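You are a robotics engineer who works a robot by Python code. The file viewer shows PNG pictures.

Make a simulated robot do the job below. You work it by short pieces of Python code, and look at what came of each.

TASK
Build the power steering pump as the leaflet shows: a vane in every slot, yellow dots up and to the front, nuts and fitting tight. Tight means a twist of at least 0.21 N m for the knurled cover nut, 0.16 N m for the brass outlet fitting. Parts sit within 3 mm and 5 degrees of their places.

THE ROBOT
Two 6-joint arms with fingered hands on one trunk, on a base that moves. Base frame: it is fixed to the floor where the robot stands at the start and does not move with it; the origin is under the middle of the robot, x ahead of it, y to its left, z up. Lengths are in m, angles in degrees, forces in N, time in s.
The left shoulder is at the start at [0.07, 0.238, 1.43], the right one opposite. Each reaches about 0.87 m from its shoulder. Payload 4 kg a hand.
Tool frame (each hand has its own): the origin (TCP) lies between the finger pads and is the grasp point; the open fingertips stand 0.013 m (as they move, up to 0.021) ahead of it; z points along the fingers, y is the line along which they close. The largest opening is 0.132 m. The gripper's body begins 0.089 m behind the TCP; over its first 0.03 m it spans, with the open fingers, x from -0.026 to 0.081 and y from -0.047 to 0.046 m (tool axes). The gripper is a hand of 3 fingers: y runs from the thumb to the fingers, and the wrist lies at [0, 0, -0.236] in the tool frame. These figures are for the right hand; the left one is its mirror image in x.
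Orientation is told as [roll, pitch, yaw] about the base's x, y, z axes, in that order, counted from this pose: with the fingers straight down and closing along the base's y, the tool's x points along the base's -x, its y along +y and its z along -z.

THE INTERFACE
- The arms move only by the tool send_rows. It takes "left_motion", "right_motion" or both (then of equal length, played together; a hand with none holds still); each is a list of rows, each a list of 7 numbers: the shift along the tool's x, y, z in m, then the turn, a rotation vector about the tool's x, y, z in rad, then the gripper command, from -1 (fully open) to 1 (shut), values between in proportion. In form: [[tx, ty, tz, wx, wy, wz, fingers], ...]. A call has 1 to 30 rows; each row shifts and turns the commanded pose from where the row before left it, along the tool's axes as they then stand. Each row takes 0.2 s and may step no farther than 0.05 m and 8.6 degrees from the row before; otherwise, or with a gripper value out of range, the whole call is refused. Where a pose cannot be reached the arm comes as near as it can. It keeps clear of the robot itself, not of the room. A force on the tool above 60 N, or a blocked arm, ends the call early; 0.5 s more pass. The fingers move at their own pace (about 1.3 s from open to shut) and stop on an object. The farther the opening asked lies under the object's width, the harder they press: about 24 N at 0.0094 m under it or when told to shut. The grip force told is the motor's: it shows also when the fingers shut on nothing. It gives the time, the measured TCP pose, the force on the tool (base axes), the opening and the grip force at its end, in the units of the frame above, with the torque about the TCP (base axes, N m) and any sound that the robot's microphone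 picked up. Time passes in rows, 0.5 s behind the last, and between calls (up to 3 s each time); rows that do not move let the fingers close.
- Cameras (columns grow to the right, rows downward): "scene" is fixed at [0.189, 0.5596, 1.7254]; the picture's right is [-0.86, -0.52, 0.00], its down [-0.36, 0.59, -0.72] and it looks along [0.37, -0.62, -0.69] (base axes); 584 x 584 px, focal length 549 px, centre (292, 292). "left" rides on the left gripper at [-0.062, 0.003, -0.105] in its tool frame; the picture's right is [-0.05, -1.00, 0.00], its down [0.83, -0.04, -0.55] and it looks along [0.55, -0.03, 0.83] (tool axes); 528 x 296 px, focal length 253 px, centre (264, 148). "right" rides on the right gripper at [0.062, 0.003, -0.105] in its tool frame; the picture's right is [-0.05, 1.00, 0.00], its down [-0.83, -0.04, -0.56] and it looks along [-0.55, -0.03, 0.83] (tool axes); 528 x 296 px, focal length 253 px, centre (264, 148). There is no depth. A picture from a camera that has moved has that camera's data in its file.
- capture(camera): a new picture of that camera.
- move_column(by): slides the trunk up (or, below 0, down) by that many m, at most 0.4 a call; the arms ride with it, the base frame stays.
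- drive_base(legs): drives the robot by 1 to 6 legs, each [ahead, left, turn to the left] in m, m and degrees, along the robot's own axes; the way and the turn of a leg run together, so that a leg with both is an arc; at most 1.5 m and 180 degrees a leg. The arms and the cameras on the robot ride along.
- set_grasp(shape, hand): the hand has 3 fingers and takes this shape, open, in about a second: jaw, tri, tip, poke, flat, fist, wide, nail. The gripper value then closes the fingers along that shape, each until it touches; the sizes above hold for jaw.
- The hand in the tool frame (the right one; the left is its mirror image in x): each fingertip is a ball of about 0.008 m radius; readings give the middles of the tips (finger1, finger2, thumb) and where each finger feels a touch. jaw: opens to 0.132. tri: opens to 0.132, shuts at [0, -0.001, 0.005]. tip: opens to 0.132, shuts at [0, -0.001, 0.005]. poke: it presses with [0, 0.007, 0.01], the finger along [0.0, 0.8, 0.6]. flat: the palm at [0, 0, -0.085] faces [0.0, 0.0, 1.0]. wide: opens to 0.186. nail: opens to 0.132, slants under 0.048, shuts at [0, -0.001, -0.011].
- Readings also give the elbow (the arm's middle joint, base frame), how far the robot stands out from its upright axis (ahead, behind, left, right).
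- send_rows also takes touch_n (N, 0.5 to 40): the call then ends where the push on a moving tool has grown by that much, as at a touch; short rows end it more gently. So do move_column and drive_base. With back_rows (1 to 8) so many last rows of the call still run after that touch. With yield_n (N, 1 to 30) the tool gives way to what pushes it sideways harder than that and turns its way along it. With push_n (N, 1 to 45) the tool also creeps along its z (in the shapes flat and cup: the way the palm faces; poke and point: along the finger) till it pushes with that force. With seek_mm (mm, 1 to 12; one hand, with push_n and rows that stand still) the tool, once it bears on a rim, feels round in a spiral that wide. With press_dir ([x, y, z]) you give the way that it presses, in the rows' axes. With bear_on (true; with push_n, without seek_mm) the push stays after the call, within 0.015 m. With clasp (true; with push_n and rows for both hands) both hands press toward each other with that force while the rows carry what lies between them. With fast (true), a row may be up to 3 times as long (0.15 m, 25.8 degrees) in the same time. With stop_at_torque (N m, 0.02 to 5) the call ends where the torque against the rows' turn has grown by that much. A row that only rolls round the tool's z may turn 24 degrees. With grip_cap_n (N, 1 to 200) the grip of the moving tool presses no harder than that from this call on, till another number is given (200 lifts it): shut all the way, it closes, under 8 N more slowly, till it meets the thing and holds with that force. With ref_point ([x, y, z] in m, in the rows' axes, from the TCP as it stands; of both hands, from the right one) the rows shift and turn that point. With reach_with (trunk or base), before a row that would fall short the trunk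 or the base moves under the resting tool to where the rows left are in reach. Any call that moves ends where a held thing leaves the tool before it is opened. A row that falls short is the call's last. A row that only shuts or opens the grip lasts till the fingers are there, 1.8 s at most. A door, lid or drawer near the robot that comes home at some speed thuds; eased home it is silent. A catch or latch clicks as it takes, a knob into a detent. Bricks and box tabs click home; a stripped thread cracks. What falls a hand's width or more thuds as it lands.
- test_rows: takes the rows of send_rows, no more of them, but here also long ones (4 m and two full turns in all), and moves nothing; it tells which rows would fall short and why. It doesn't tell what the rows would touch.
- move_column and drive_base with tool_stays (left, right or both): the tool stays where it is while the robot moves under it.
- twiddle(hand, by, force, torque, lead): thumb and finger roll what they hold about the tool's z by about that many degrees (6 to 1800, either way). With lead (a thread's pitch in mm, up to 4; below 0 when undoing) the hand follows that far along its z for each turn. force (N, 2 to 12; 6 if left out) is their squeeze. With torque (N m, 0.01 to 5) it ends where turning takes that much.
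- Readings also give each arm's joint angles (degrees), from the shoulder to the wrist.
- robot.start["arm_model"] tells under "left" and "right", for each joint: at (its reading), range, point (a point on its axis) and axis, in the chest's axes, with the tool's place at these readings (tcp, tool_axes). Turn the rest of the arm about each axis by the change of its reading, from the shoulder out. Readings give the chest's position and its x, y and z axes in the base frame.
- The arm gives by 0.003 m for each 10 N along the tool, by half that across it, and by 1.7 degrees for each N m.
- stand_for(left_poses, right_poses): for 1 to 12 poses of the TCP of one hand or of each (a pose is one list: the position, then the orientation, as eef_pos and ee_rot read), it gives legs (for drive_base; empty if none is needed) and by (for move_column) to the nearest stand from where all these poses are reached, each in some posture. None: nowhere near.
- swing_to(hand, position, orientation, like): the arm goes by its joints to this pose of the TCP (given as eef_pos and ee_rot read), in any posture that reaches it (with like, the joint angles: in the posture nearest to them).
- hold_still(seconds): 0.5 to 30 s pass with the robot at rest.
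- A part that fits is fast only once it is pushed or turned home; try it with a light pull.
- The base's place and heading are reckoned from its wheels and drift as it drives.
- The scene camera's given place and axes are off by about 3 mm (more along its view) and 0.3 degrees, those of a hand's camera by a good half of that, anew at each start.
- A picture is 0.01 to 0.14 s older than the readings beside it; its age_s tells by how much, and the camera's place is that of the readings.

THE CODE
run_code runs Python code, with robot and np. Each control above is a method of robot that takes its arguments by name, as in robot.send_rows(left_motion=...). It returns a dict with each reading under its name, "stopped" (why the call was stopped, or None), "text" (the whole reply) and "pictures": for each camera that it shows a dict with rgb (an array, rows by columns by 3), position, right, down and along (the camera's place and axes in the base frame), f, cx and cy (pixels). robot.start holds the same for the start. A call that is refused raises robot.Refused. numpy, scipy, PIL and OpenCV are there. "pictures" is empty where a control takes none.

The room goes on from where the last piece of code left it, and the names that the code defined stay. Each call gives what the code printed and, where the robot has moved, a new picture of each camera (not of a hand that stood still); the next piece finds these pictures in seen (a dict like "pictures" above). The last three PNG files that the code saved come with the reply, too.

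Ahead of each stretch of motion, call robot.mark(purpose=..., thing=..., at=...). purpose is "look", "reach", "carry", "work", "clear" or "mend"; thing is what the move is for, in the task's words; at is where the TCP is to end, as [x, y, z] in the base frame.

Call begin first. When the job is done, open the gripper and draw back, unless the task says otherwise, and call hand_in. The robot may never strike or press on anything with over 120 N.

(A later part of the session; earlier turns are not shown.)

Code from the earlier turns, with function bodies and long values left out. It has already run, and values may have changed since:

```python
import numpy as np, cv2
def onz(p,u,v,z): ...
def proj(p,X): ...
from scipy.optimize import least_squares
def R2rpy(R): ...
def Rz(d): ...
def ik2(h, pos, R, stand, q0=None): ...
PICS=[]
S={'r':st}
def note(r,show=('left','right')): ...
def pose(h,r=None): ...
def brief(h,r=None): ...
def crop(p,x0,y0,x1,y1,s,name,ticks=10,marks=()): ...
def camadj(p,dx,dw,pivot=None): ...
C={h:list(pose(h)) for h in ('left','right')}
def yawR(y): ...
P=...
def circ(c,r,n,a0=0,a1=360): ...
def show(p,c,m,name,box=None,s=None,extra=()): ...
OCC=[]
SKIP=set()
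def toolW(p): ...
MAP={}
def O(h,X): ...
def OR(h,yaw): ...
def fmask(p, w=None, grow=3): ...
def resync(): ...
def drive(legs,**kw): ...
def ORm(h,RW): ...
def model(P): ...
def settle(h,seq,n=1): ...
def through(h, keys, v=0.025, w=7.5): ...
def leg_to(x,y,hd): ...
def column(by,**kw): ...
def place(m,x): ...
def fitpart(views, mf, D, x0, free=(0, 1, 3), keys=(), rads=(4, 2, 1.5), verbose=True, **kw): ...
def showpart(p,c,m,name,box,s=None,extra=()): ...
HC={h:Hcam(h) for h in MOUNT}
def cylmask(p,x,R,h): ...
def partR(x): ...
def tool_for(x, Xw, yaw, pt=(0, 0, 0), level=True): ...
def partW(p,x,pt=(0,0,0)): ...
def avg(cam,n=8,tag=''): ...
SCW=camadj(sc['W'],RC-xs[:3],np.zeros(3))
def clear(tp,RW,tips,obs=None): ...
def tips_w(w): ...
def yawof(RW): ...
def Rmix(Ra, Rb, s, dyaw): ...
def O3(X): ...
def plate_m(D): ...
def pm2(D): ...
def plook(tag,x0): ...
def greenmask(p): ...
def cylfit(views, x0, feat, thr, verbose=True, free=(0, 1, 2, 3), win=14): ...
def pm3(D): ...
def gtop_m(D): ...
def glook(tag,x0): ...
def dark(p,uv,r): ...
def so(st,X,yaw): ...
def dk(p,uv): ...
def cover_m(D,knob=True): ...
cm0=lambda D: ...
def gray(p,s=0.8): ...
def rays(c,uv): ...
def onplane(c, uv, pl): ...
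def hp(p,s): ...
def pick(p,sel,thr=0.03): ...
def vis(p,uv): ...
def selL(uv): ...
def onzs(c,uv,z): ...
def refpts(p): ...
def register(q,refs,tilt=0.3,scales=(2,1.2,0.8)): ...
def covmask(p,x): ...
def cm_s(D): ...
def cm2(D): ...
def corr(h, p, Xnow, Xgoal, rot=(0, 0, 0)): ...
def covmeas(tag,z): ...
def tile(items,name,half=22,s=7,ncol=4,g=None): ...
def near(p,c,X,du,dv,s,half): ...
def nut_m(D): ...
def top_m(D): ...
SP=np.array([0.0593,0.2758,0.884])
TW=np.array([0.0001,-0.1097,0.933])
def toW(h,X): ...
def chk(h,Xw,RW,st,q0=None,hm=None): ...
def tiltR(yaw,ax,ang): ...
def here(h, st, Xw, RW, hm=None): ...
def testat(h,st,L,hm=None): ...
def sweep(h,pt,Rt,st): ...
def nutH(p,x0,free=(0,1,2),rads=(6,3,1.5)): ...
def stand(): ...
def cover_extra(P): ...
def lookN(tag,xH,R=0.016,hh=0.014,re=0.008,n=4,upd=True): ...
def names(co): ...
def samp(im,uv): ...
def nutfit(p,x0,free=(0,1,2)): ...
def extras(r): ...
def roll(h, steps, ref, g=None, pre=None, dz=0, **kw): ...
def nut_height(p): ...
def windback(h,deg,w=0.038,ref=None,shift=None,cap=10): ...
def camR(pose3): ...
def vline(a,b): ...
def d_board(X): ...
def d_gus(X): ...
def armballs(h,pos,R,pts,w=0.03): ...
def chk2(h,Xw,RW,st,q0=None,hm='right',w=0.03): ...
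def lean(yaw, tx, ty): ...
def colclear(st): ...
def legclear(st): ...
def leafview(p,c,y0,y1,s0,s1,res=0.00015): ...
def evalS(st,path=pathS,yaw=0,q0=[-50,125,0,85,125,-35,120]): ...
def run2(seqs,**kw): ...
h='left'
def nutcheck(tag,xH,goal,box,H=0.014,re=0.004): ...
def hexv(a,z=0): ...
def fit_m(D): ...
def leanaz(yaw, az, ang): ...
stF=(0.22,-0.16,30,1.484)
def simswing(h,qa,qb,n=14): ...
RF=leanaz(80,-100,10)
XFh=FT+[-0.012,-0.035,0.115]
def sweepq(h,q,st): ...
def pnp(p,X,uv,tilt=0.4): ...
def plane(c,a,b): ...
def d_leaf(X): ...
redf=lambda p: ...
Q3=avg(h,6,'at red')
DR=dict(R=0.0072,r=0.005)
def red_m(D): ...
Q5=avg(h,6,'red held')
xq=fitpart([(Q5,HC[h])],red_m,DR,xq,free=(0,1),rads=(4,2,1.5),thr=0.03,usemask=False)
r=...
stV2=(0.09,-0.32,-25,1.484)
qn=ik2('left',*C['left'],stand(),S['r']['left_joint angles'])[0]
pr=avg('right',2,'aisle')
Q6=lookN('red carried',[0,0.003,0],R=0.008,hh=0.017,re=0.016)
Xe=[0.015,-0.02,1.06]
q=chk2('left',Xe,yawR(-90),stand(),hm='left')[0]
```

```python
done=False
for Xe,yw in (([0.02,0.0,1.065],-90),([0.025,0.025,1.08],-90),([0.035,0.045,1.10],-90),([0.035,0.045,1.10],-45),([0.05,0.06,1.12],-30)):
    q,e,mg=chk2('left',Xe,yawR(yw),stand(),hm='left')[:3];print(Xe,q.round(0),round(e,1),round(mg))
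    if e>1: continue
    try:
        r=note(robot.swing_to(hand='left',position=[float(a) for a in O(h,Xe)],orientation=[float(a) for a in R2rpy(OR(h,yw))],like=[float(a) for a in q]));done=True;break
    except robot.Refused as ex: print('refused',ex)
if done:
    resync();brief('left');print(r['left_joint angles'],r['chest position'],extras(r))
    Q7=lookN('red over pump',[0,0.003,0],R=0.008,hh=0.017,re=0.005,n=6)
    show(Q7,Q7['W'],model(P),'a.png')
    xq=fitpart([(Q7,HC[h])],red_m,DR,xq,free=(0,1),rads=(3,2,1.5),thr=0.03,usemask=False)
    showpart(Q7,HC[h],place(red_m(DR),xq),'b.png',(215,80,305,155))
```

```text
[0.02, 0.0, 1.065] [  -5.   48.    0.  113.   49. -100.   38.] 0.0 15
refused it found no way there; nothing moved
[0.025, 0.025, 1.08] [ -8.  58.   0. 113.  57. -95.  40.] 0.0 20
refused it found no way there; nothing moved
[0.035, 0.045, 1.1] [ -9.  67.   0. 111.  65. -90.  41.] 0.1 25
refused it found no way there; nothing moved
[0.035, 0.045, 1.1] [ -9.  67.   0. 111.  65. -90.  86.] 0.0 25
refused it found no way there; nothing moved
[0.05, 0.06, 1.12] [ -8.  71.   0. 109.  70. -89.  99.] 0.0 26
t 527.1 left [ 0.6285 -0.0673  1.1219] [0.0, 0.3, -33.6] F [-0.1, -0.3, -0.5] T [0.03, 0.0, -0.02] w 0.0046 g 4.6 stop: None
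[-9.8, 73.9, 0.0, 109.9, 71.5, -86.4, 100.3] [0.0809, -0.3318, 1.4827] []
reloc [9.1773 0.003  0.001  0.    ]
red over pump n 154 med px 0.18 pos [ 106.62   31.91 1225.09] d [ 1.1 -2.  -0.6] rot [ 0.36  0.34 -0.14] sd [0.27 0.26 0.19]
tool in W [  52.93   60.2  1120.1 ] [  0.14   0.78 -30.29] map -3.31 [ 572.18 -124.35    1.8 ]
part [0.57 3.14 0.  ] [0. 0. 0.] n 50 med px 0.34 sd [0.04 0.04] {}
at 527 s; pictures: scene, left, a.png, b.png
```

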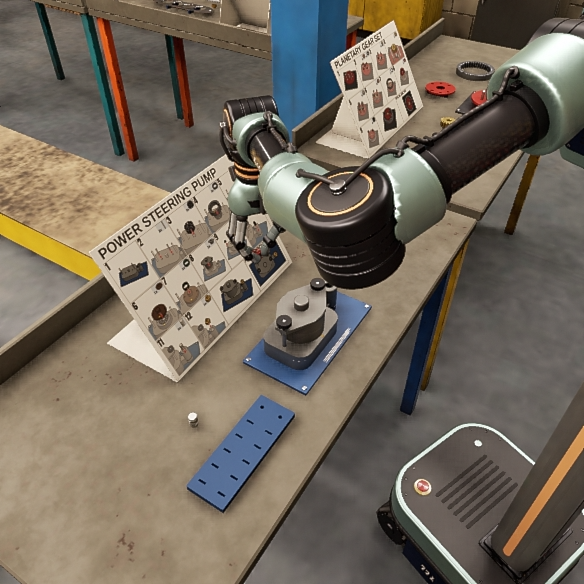

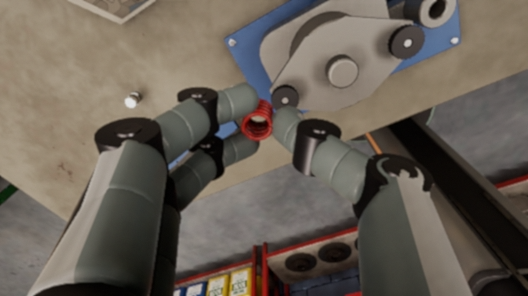

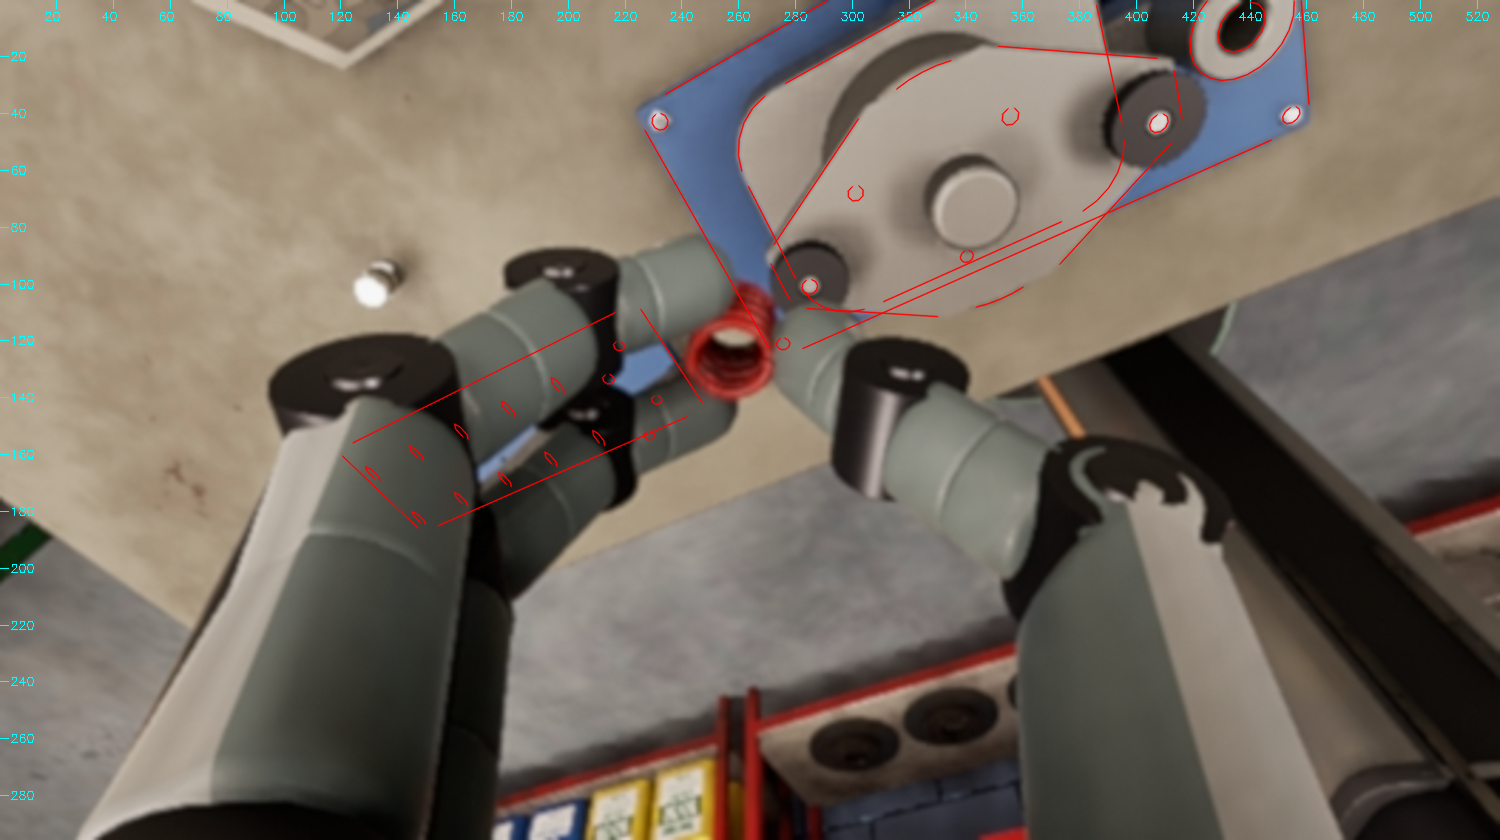

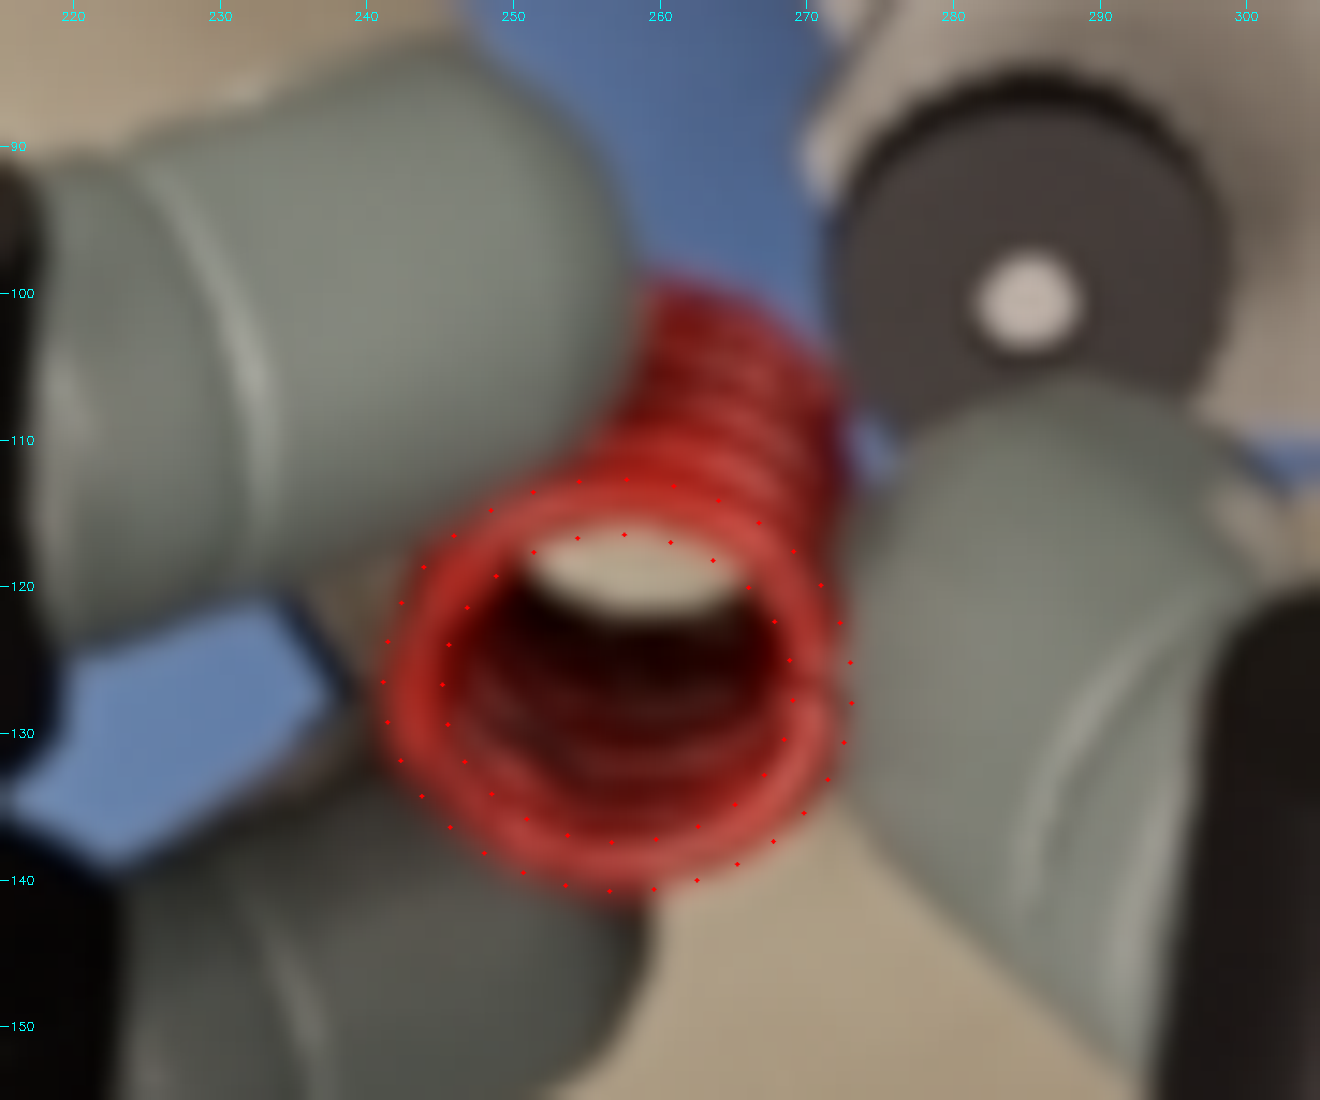

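```python
HS=0.016
def red2(D):
    RC=(1,-0.5,-0.5)
    return {'out':(*circ((0,0,0),D['R'],32),-1,(1,0,0)),'in':(*circ((0,0,0),D['r'],24),1,(1,0,0)),'bo':(*circ((0,0,-HS+0.0009),D['R']-0.0001,9,-72,0),-1,RC),'bi':(*circ((0,0,-HS+0.0009),D['r'],9,148,212),-1,None)}
def redfit(p,x0,free=(0,1,4,5)): return fitpart([(p,HC[h])],red2,DR,x0,free=free,rads=(2,1.5),thr=0.03,usemask=False)
for p in (Q3,Q5,Q6,Q7):
    x=redfit(p,[0.0005,0.003,0,0,-3,0]);print(p['tag'],(x[:3]+partR(x)@[0,0,-HS])*1000)
xr=x;showpart(Q7,HC[h],place(red2(DR),xr),'b.png',(225,85,295,150))
OBT={'nutR':(0,-0.0607,0.0155,0.9785),'tab':(0,-0.058,0.0185,0.9635),'tower':(0.0001,-0.1097,0.0174,0.933)}
for yw in (-90,-80,-100):
  for w in (0.005,0.014,0.02):
    print(yw,w,clear(TW+[0,0,0.0155]-Rz(yw)@[0.0005,0.0025,0],yawR(yw),tips_w(w),OBT))
```

```text
part [0.47 2.4  0.  ] [ 0.    0.34 -2.97] n 64 med px 0.22 sd [0.03 0.03 0.41 0.35] {}
at red [  1.2947   2.498  -15.9782]
part [0.86 2.89 0.  ] [ 0.   -1.7  -0.85] n 58 med px 0.17 sd [0.04 0.04 0.33 0.2 ] {}
red held [  1.0921   2.4124 -15.9912]
part [0.53 2.46 0.  ] [ 0.    0.17 -3.2 ] n 70 med px 0.29 sd [0.04 0.04 0.31 0.2 ] {}
red carried [  1.4205   2.5081 -15.975 ]
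part [0.61 3.11 0.  ] [ 0.   -2.2  -2.11] n 67 med px 0.22 sd [0.04 0.04 0.33 0.2 ] {}
red over pump [  1.1984   2.5001 -15.9774]
-90 0.005 {'nutR': np.float64(14.0), 'tab': np.float64(13.6), 'tower': np.float64(2.4)}
-90 0.014 {'nutR': np.float64(15.3), 'tab': np.float64(14.8), 'tower': np.float64(2.4)}
-90 0.02 {'nutR': np.float64(16.4), 'tab': np.float64(15.9), 'tower': np.float64(2.7)}
-80 0.005 {'nutR': np.float64(11.9), 'tab': np.float64(11.4), 'tower': np.float64(2.4)}
-80 0.014 {'nutR': np.float64(12.6), 'tab': np.float64(12.1), 'tower': np.float64(2.4)}
-80 0.02 {'nutR': np.float64(13.1), 'tab': np.float64(12.6), 'tower': np.float64(2.7)}
-100 0.005 {'nutR': np.float64(16.1), 'tab': np.float64(15.7), 'tower': np.float64(2.4)}
-100 0.014 {'nutR': np.float64(18.3), 'tab': np.float64(17.8), 'tower': np.float64(2.4)}
-100 0.02 {'nutR': np.float64(19.9), 'tab': np.float64(19.4), 'tower': np.float64(2.7)}
at 527 s; pictures: b.png
```

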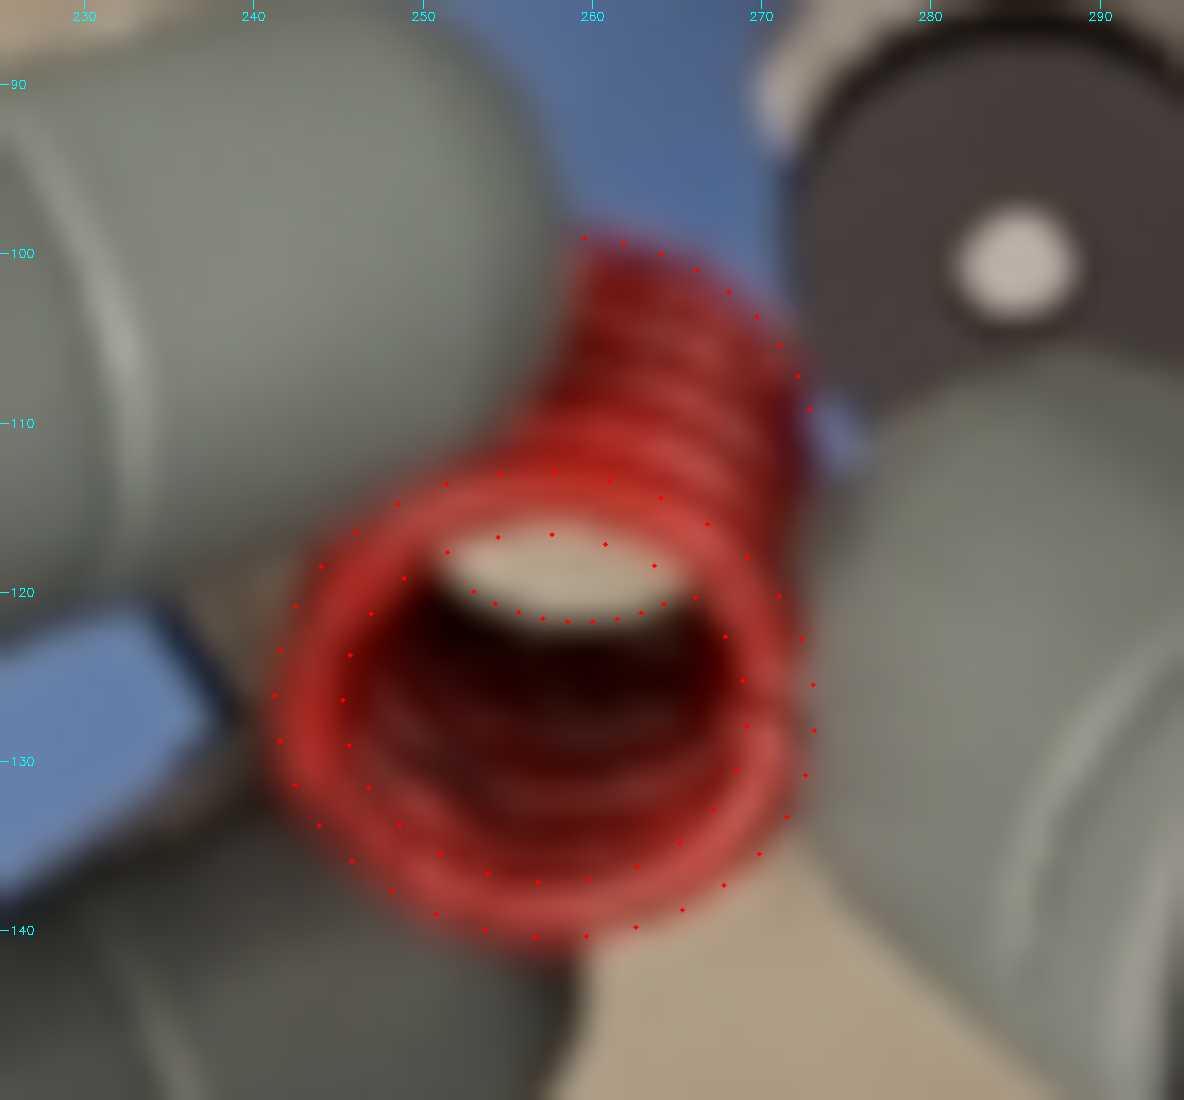

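```python
HS=0.0177
xrH=np.array([0.001,0.0029,0.001,0,-1.3,0.0])
tp,RW=tool_for(xrH,TW+[0,0,0.007],-92,pt=(0,0,-HS));Rf=ORm(h,RW);Rc=C[h][1];dy=yawof(Rf)-yawof(Rc);print(tp,dy)
KK=[([0.03,-0.02,1.065],0.45),([0.006,-0.095,1.015],0.9),(tp+[0,-0.001,0.028],1),(tp,1)]
seqL=settle(h,through(h,[(O(h,X),Rmix(Rc,Rf,s,dy)) for X,s in KK],v=0.022))
MAP['right']=MAP['left']
pF,RFh=here('right',stF,XFh,RF);p0,R0=C['right'];dyR=(yawof(RFh)-yawof(R0))%360;print(dyR,pF-p0)
seqR=through('right',[(p0+(pF-p0)*s,Rmix(R0,RFh,s,dyR)) for s in (0.5,1)],v=0.04,w=8.4);print(len(seqL),len(seqR))
run2({'left':seqL,'right':seqR})
OCC.append(('nutL',0,0.0631,0.0155,0.963,0.979))
def redcheck(tag):
    p=lookN(tag,[0.001,0.003,0.001],R=0.007,hh=0.018,re=0.004,n=6)
    x=redfit(p,xrH);Xb,e=partW(p,x,(0,0,-HS));print('bottom H',((x[:3]+partR(x)@[0,0,-HS])*1000).round(2),'W',(Xb*1000).round(2),'off',((Xb-TW)*1000).round(2),e)
    show(p,p['W'],model(P),'a.png',box=(150,0,400,296))
    c=p['W'];Xt=partW(p,x)[0]
    crop(p,215,65,305,150,13,'b.png',marks=[proj(c,circ(TW,P['twr'],40,0,359)[0]),proj(c,circ(TW,P['twR'],40,0,359)[0]),proj(c,circ(Xb,0.0075,40,0,359)[0])])
    Sx=avg('scene',10,tag);crop(Sx,305,260,355,310,18,'c.png',marks=[proj(SCW,circ(Xt,0.0075,30,0,359)[0]),proj(SCW,circ(Xb,0.0075,30,0,359)[0]),proj(SCW,circ(TW,0.008,30,0,359)[0])])
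    return p,Xb
Q8,Xb=redcheck('red over tower')
```

```text
[-0.0027 -0.1086  0.9566] -61.71304676947959
113.88695323052035 [-0.0094  0.0022 -0.0008]
14 15
t 531.2 left [ 0.5641 -0.2331  0.9584] [1.5, -0.2, -95.2] F [-0.3, -0.4, 0.4] T [-0.02, -0.02, 0.01] w 0.004 g 3.8 stop: None
    q [-3.9, 11.6, 0.0, 104.4, 11.2, -98.7, 22.4]
t 531.2 right [ 0.227  -0.9981  0.9933] [-0.2, -10.3, 21.7] F [-0.2, 0.2, 0.8] T [0.01, 0.01, 0.0] w 0.0446 g 0.0 stop: None
    q [-5.2, 56.0, 0.0, 80.1, 65.9, -73.4, -146.9]
["left joints allow a turn about the tool's z of: [190.0, -150.0]", "right joints allow a turn about the tool's z of: [320.0, -20.0]"]
reloc [4.5969 0.002  0.     0.5   ]
red over tower n 65 med px 0.07 pos [  -3.47 -168.59 1062.2 ] d [-0.9 -1.2 -0.5] rot [ 0.19 -0.18 -0.32] sd [0.13 0.17 0.16]
tool in W [  -1.52 -109.43  956.36] [  1.67  -0.01 -91.71] map -3.6 [ 571.55 -123.49    2.08]
part [0.88 3.04 1.  ] [ 0.   -2.18 -1.33] n 74 med px 0.32 sd [0.04 0.04 0.34 0.23] {}
bottom H [  1.29   2.37 -16.68] W [   1.3  -110.8   939.75] off [ 1.2  -1.1   6.75] [ -0.505   -1.3329 -91.7494]
at 531 s; pictures: scene, right, left, a.png, b.png, c.png
```

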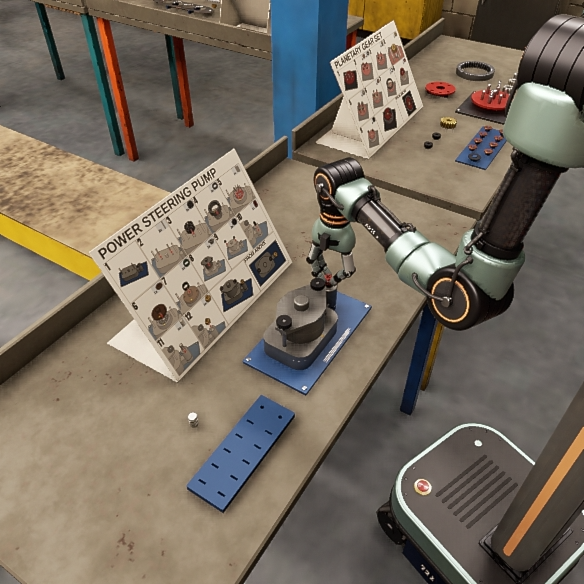

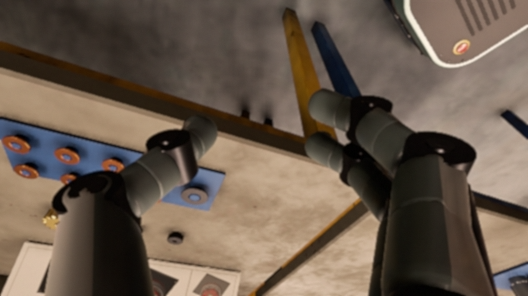

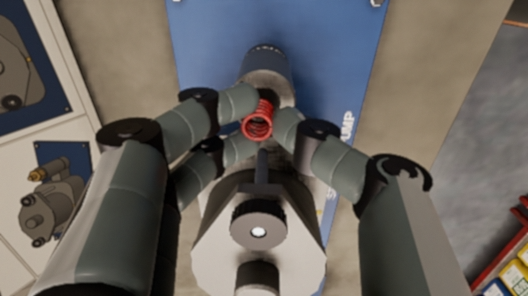

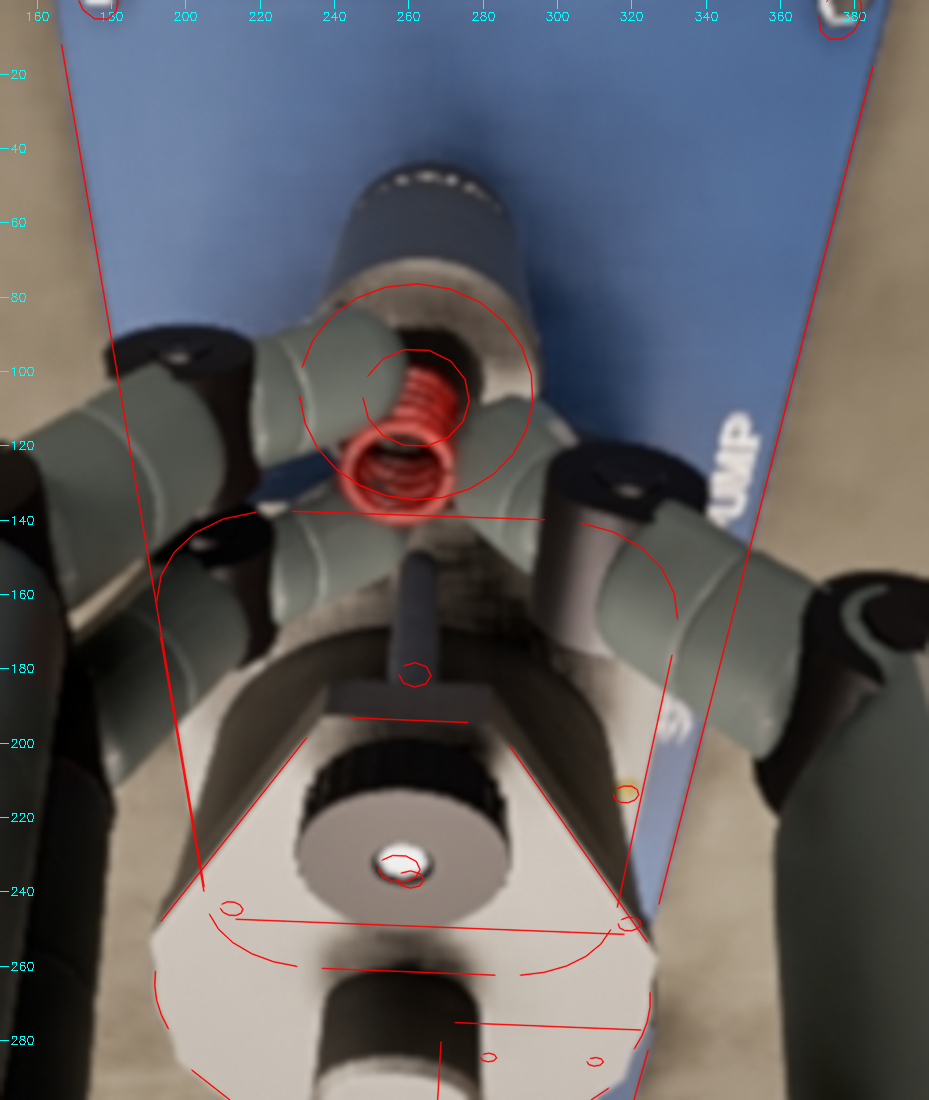

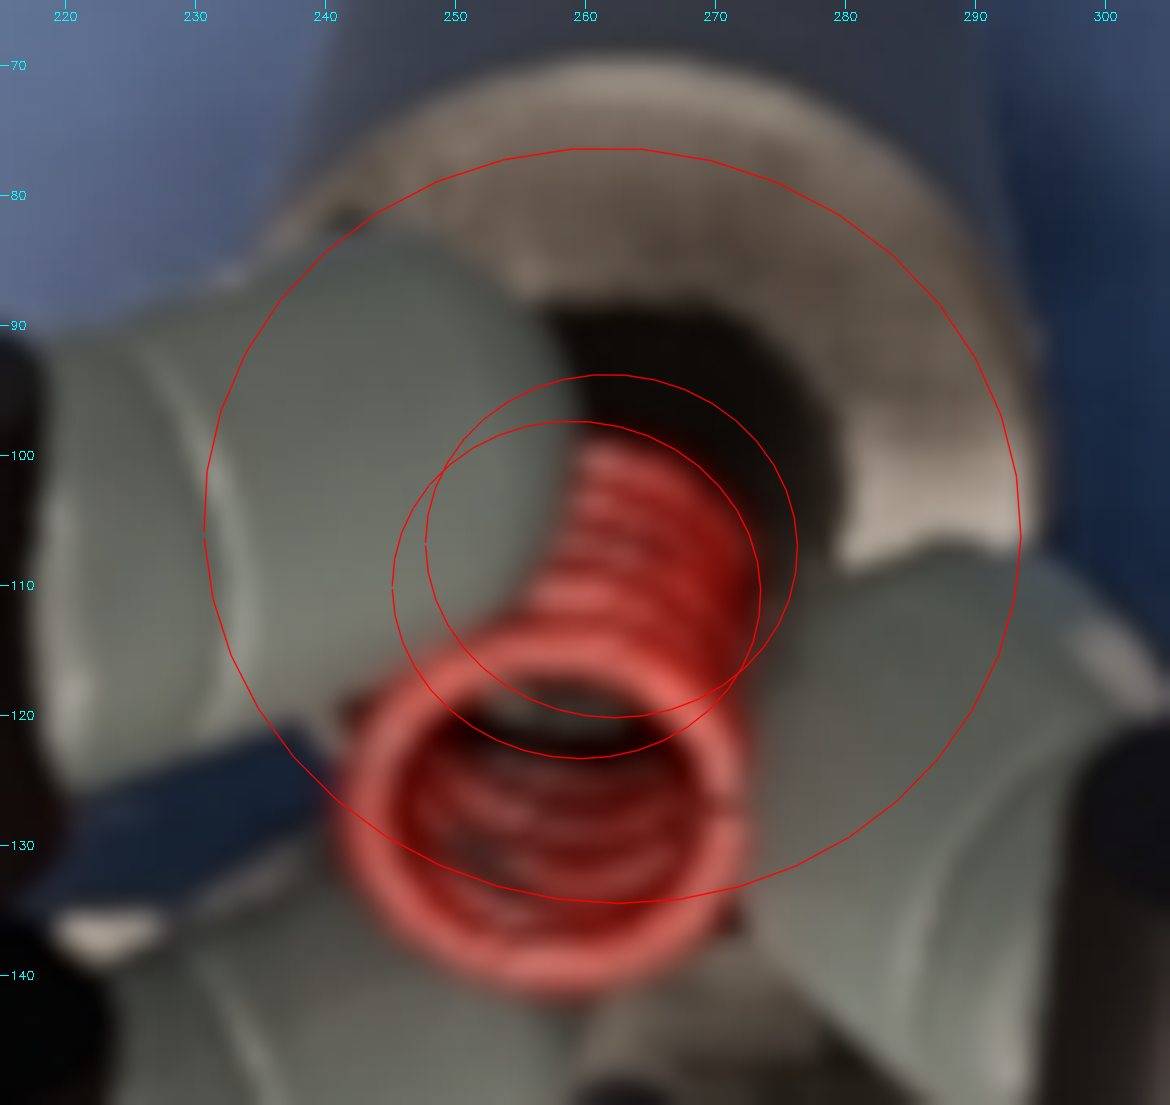

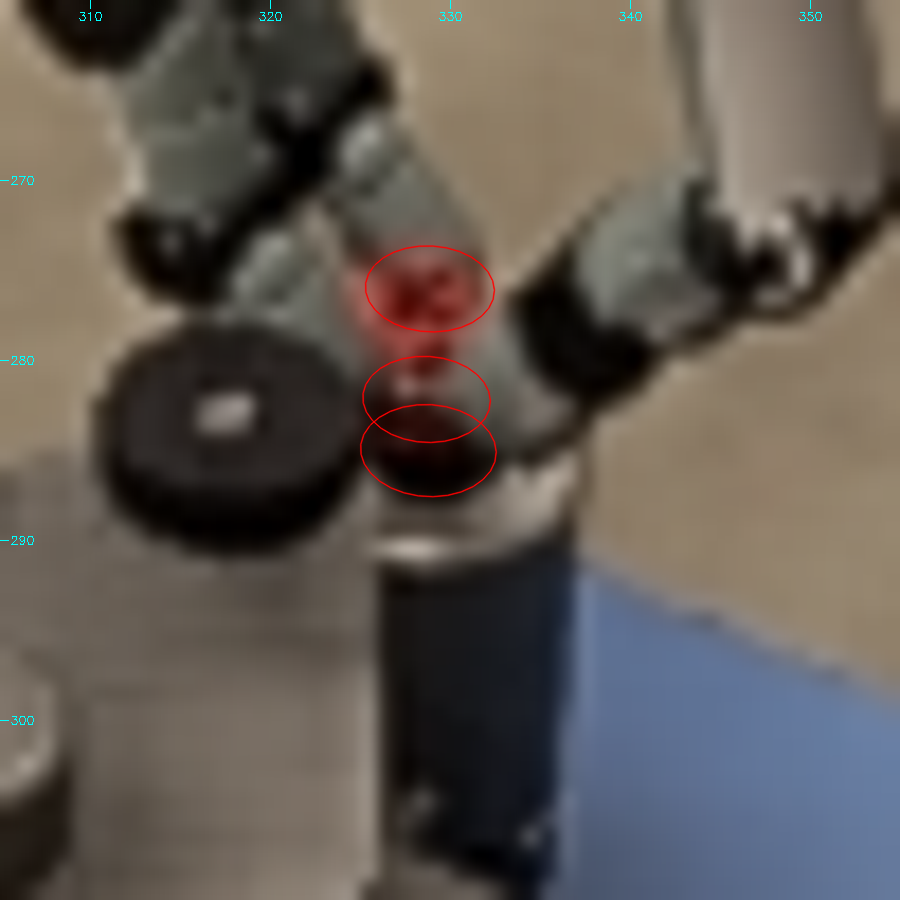

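```python
import inspect
Q8=[p for p in PICS if p.get('tag')=='Q8'] if isinstance(PICS,list) else PICS.get('Q8')
print(type(PICS), len(PICS))
p=avg('left',10,'Q9');fmask(p)
crop(p,0,0,528,296,2.8,'a.png',ticks=20)
crop(p,205,50,325,160,10,'b.png')
Sx=avg('scene',10,'S9');crop(Sx,290,240,370,330,12,'c.png')
print(pose('left'),C['left'][0],MAP['left'])
```

```text
<class 'list'> 264
(array([ 0.5641, -0.2331,  0.9584]), array([[ 0.0906,  0.9956,  0.0258],
       [ 0.9959, -0.0905, -0.0058],
       [-0.0035,  0.0262, -0.9997]])) [ 0.5632 -0.2326  0.9584] (np.float64(-3.602367389821609), array([ 0.5716, -0.1235,  0.0021]))
at 531 s; pictures: a.png, b.png, c.png
```

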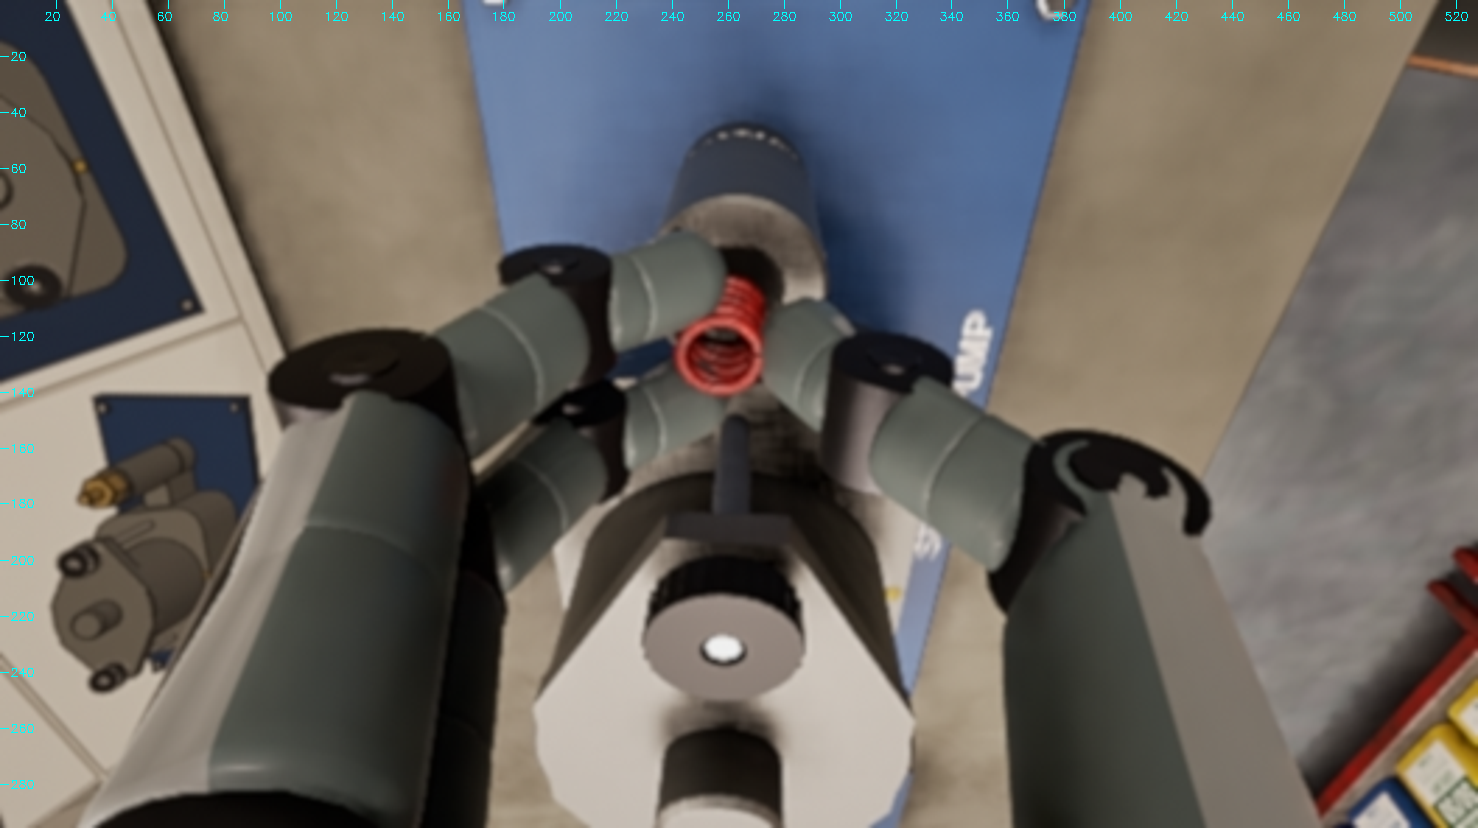

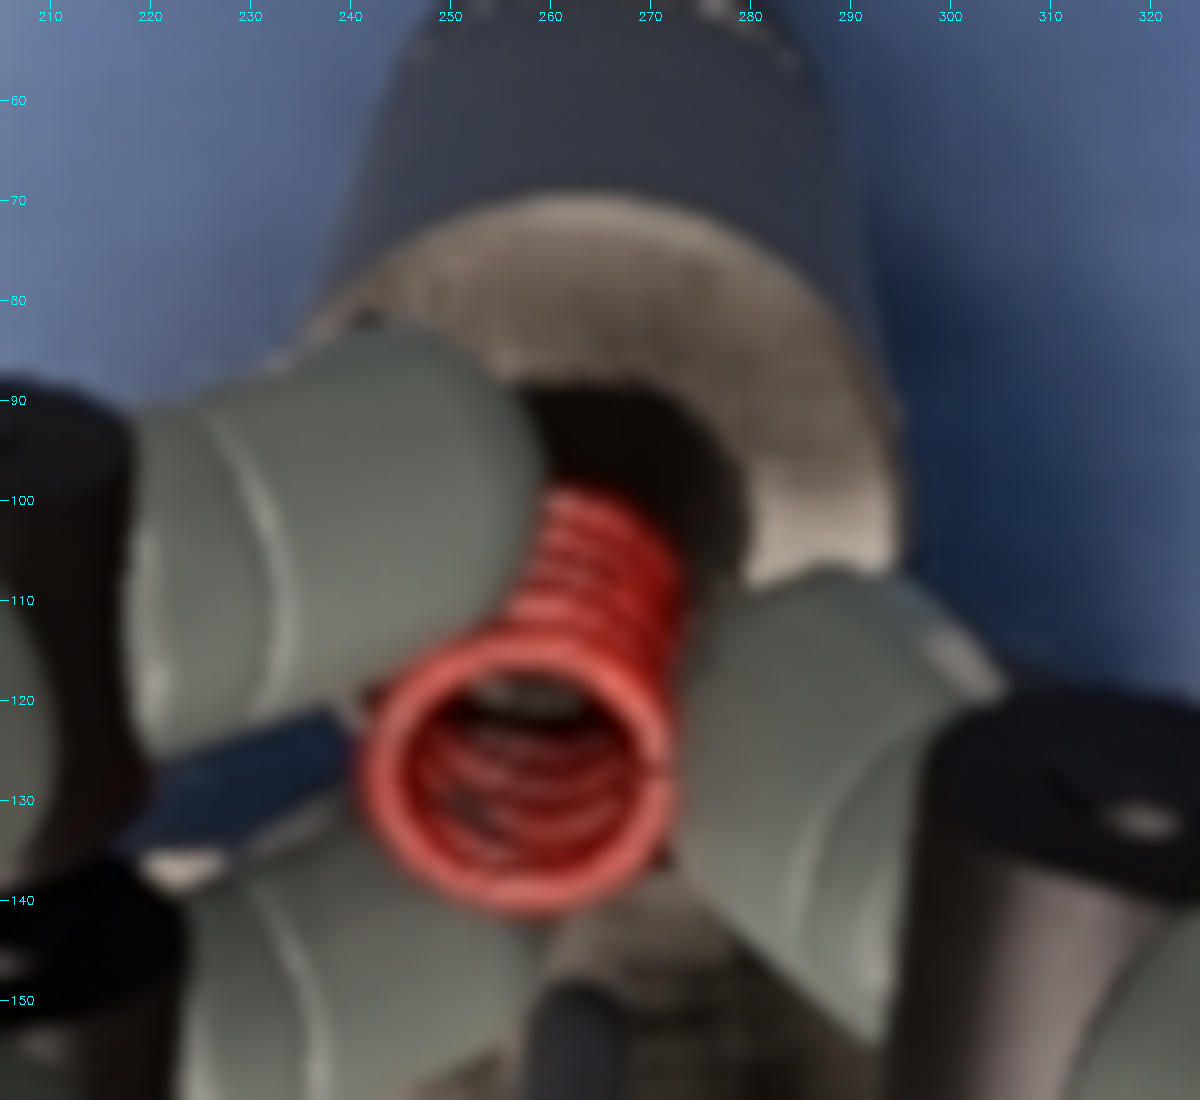

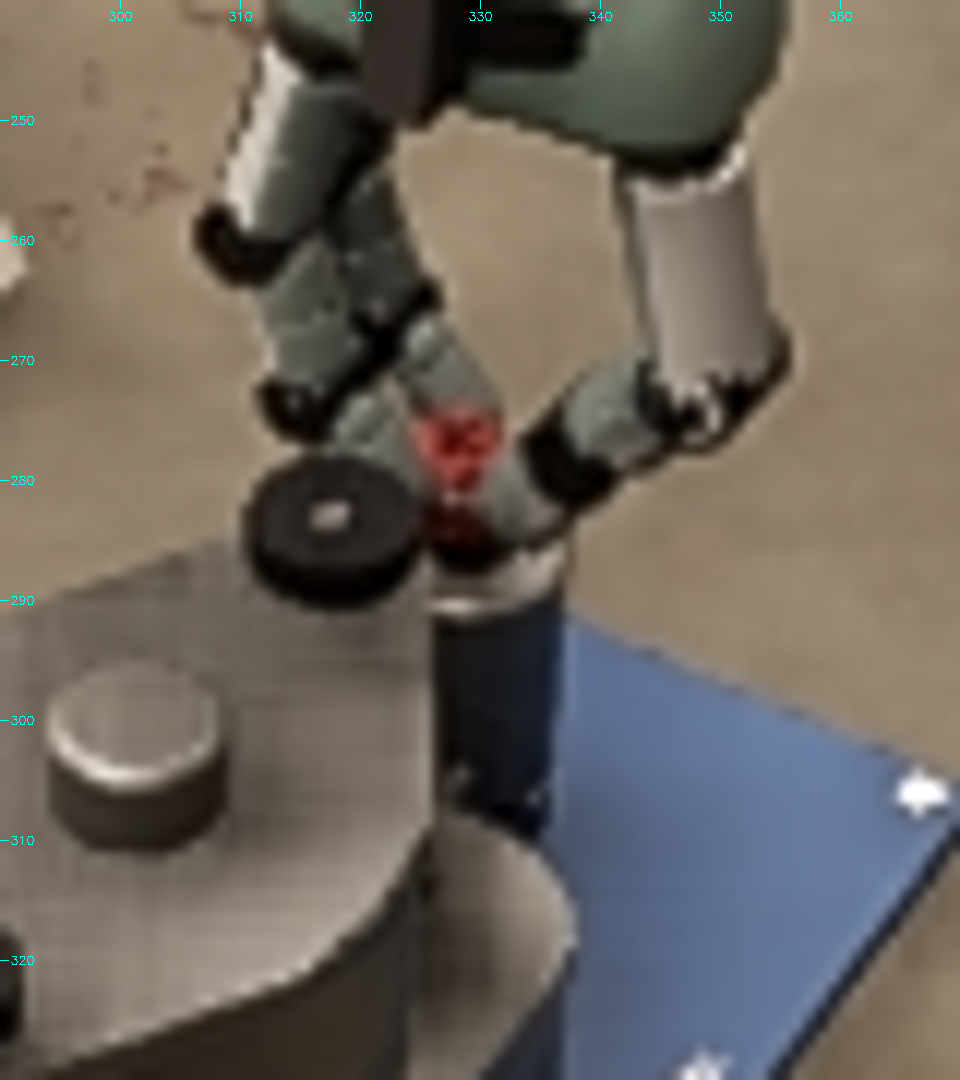

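```python
p['mask0']=p['mask'].copy();cylmask(p,[0.001,0.003,0.001],0.007,0.018);p['skip']=set(SKIP)
def ringfit(p,outer,inner,pts=(),tilt=0.3,sz=1.0):
    c0=p['W']
    def f(z):
        cc=camadj(c0,z[:3]*1e-3,z[3:]*3e-3);r=[]
        for uv,R_ in ((outer,P['twR']),(inner,P['twr'])):
            for u,v in uv: r.append((np.linalg.norm(onz(cc,u,v,TW[2])[:2]-TW[:2])-R_)/0.0003)
        for X,uv in pts: r+=list((proj(cc,X)-uv)/0.7)
        return np.r_[r,z[3:]*3e-3/np.radians([tilt,tilt,1.5]),z[:3]/[15,15,sz]]
    s=least_squares(f,np.zeros(6));print('d',s.x[:3].round(2),'rot',np.degrees(s.x[3:]*3e-3).round(2),'res',s.fun.round(1))
    p['W']=camadj(c0,s.x[:3]*1e-3,s.x[3:]*3e-3);p.pop('W0',None)
print(toolW(p))
ringfit(p,[(263,69.3),(250,71.8),(240,78),(280,74),(290,85),(294.5,95),(295.3,103)],[(263,88),(272,90),(277,95),(279.7,103)],[((0,-0.0607,0.9789),(258,231.5))],sz=2)
print(toolW(p))
show(p,p['W'],model(P),'a.png',box=(150,0,400,296))
x=redfit(p,xrH);Xb,e=partW(p,x,(0,0,-HS));print('bottom H',((x[:3]+partR(x)@[0,0,-HS])*1000).round(2),'W',(Xb*1000).round(2),'off',((Xb-TW)*1000).round(2),e)
c=p['W'];Xt=partW(p,x)[0]
crop(p,215,65,305,150,13,'b.png',marks=[proj(c,circ(TW,P['twr'],40,0,359)[0]),proj(c,circ(TW,P['twR'],40,0,359)[0]),proj(c,circ(Xb,0.0075,40,0,359)[0]),proj(c,circ(Xt,0.0075,40,0,359)[0])])
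crop(Sx,305,260,355,310,18,'c.png',marks=[proj(SCW,circ(Xt,0.0075,30,0,359)[0]),proj(SCW,circ(Xb,0.0075,30,0,359)[0]),proj(SCW,circ(TW,0.008,30,0,359)[0]),proj(SCW,circ(TW,0.0174,30,0,359)[0])])
```

```text
(array([-0.0015, -0.1094,  0.9564]), array([[ 0.0279,  0.9993,  0.0261],
       [ 0.9996, -0.0278, -0.0042],
       [-0.0035,  0.0262, -0.9997]]))
d [ 1.07  4.16 -1.51] rot [-0.05 -0.04  0.4 ] res [ 0.3  0.5  0.9 -0.1 -2.1 -1.3 -0.5 -0.6  0.6  1.1  3.   0.1 -0.2 -0.2 -0.1  0.3  0.1  0.3 -0.8]
(array([-0.0008, -0.1054,  0.9548]), array([[ 0.0209,  0.9994,  0.0268],
       [ 0.9998, -0.0208, -0.005 ],
       [-0.0044,  0.0269, -0.9996]]))
part [0.87 3.04 1.  ] [ 0.   -2.28 -1.33] n 74 med px 0.32 sd [0.04 0.04 0.34 0.23] {}
bottom H [  1.29   2.34 -16.68] W [   1.98 -106.78  938.19] off [1.88 2.92 5.19] [ -0.7352  -1.5857 -91.2361]
at 531 s; pictures: a.png, b.png, c.png
```

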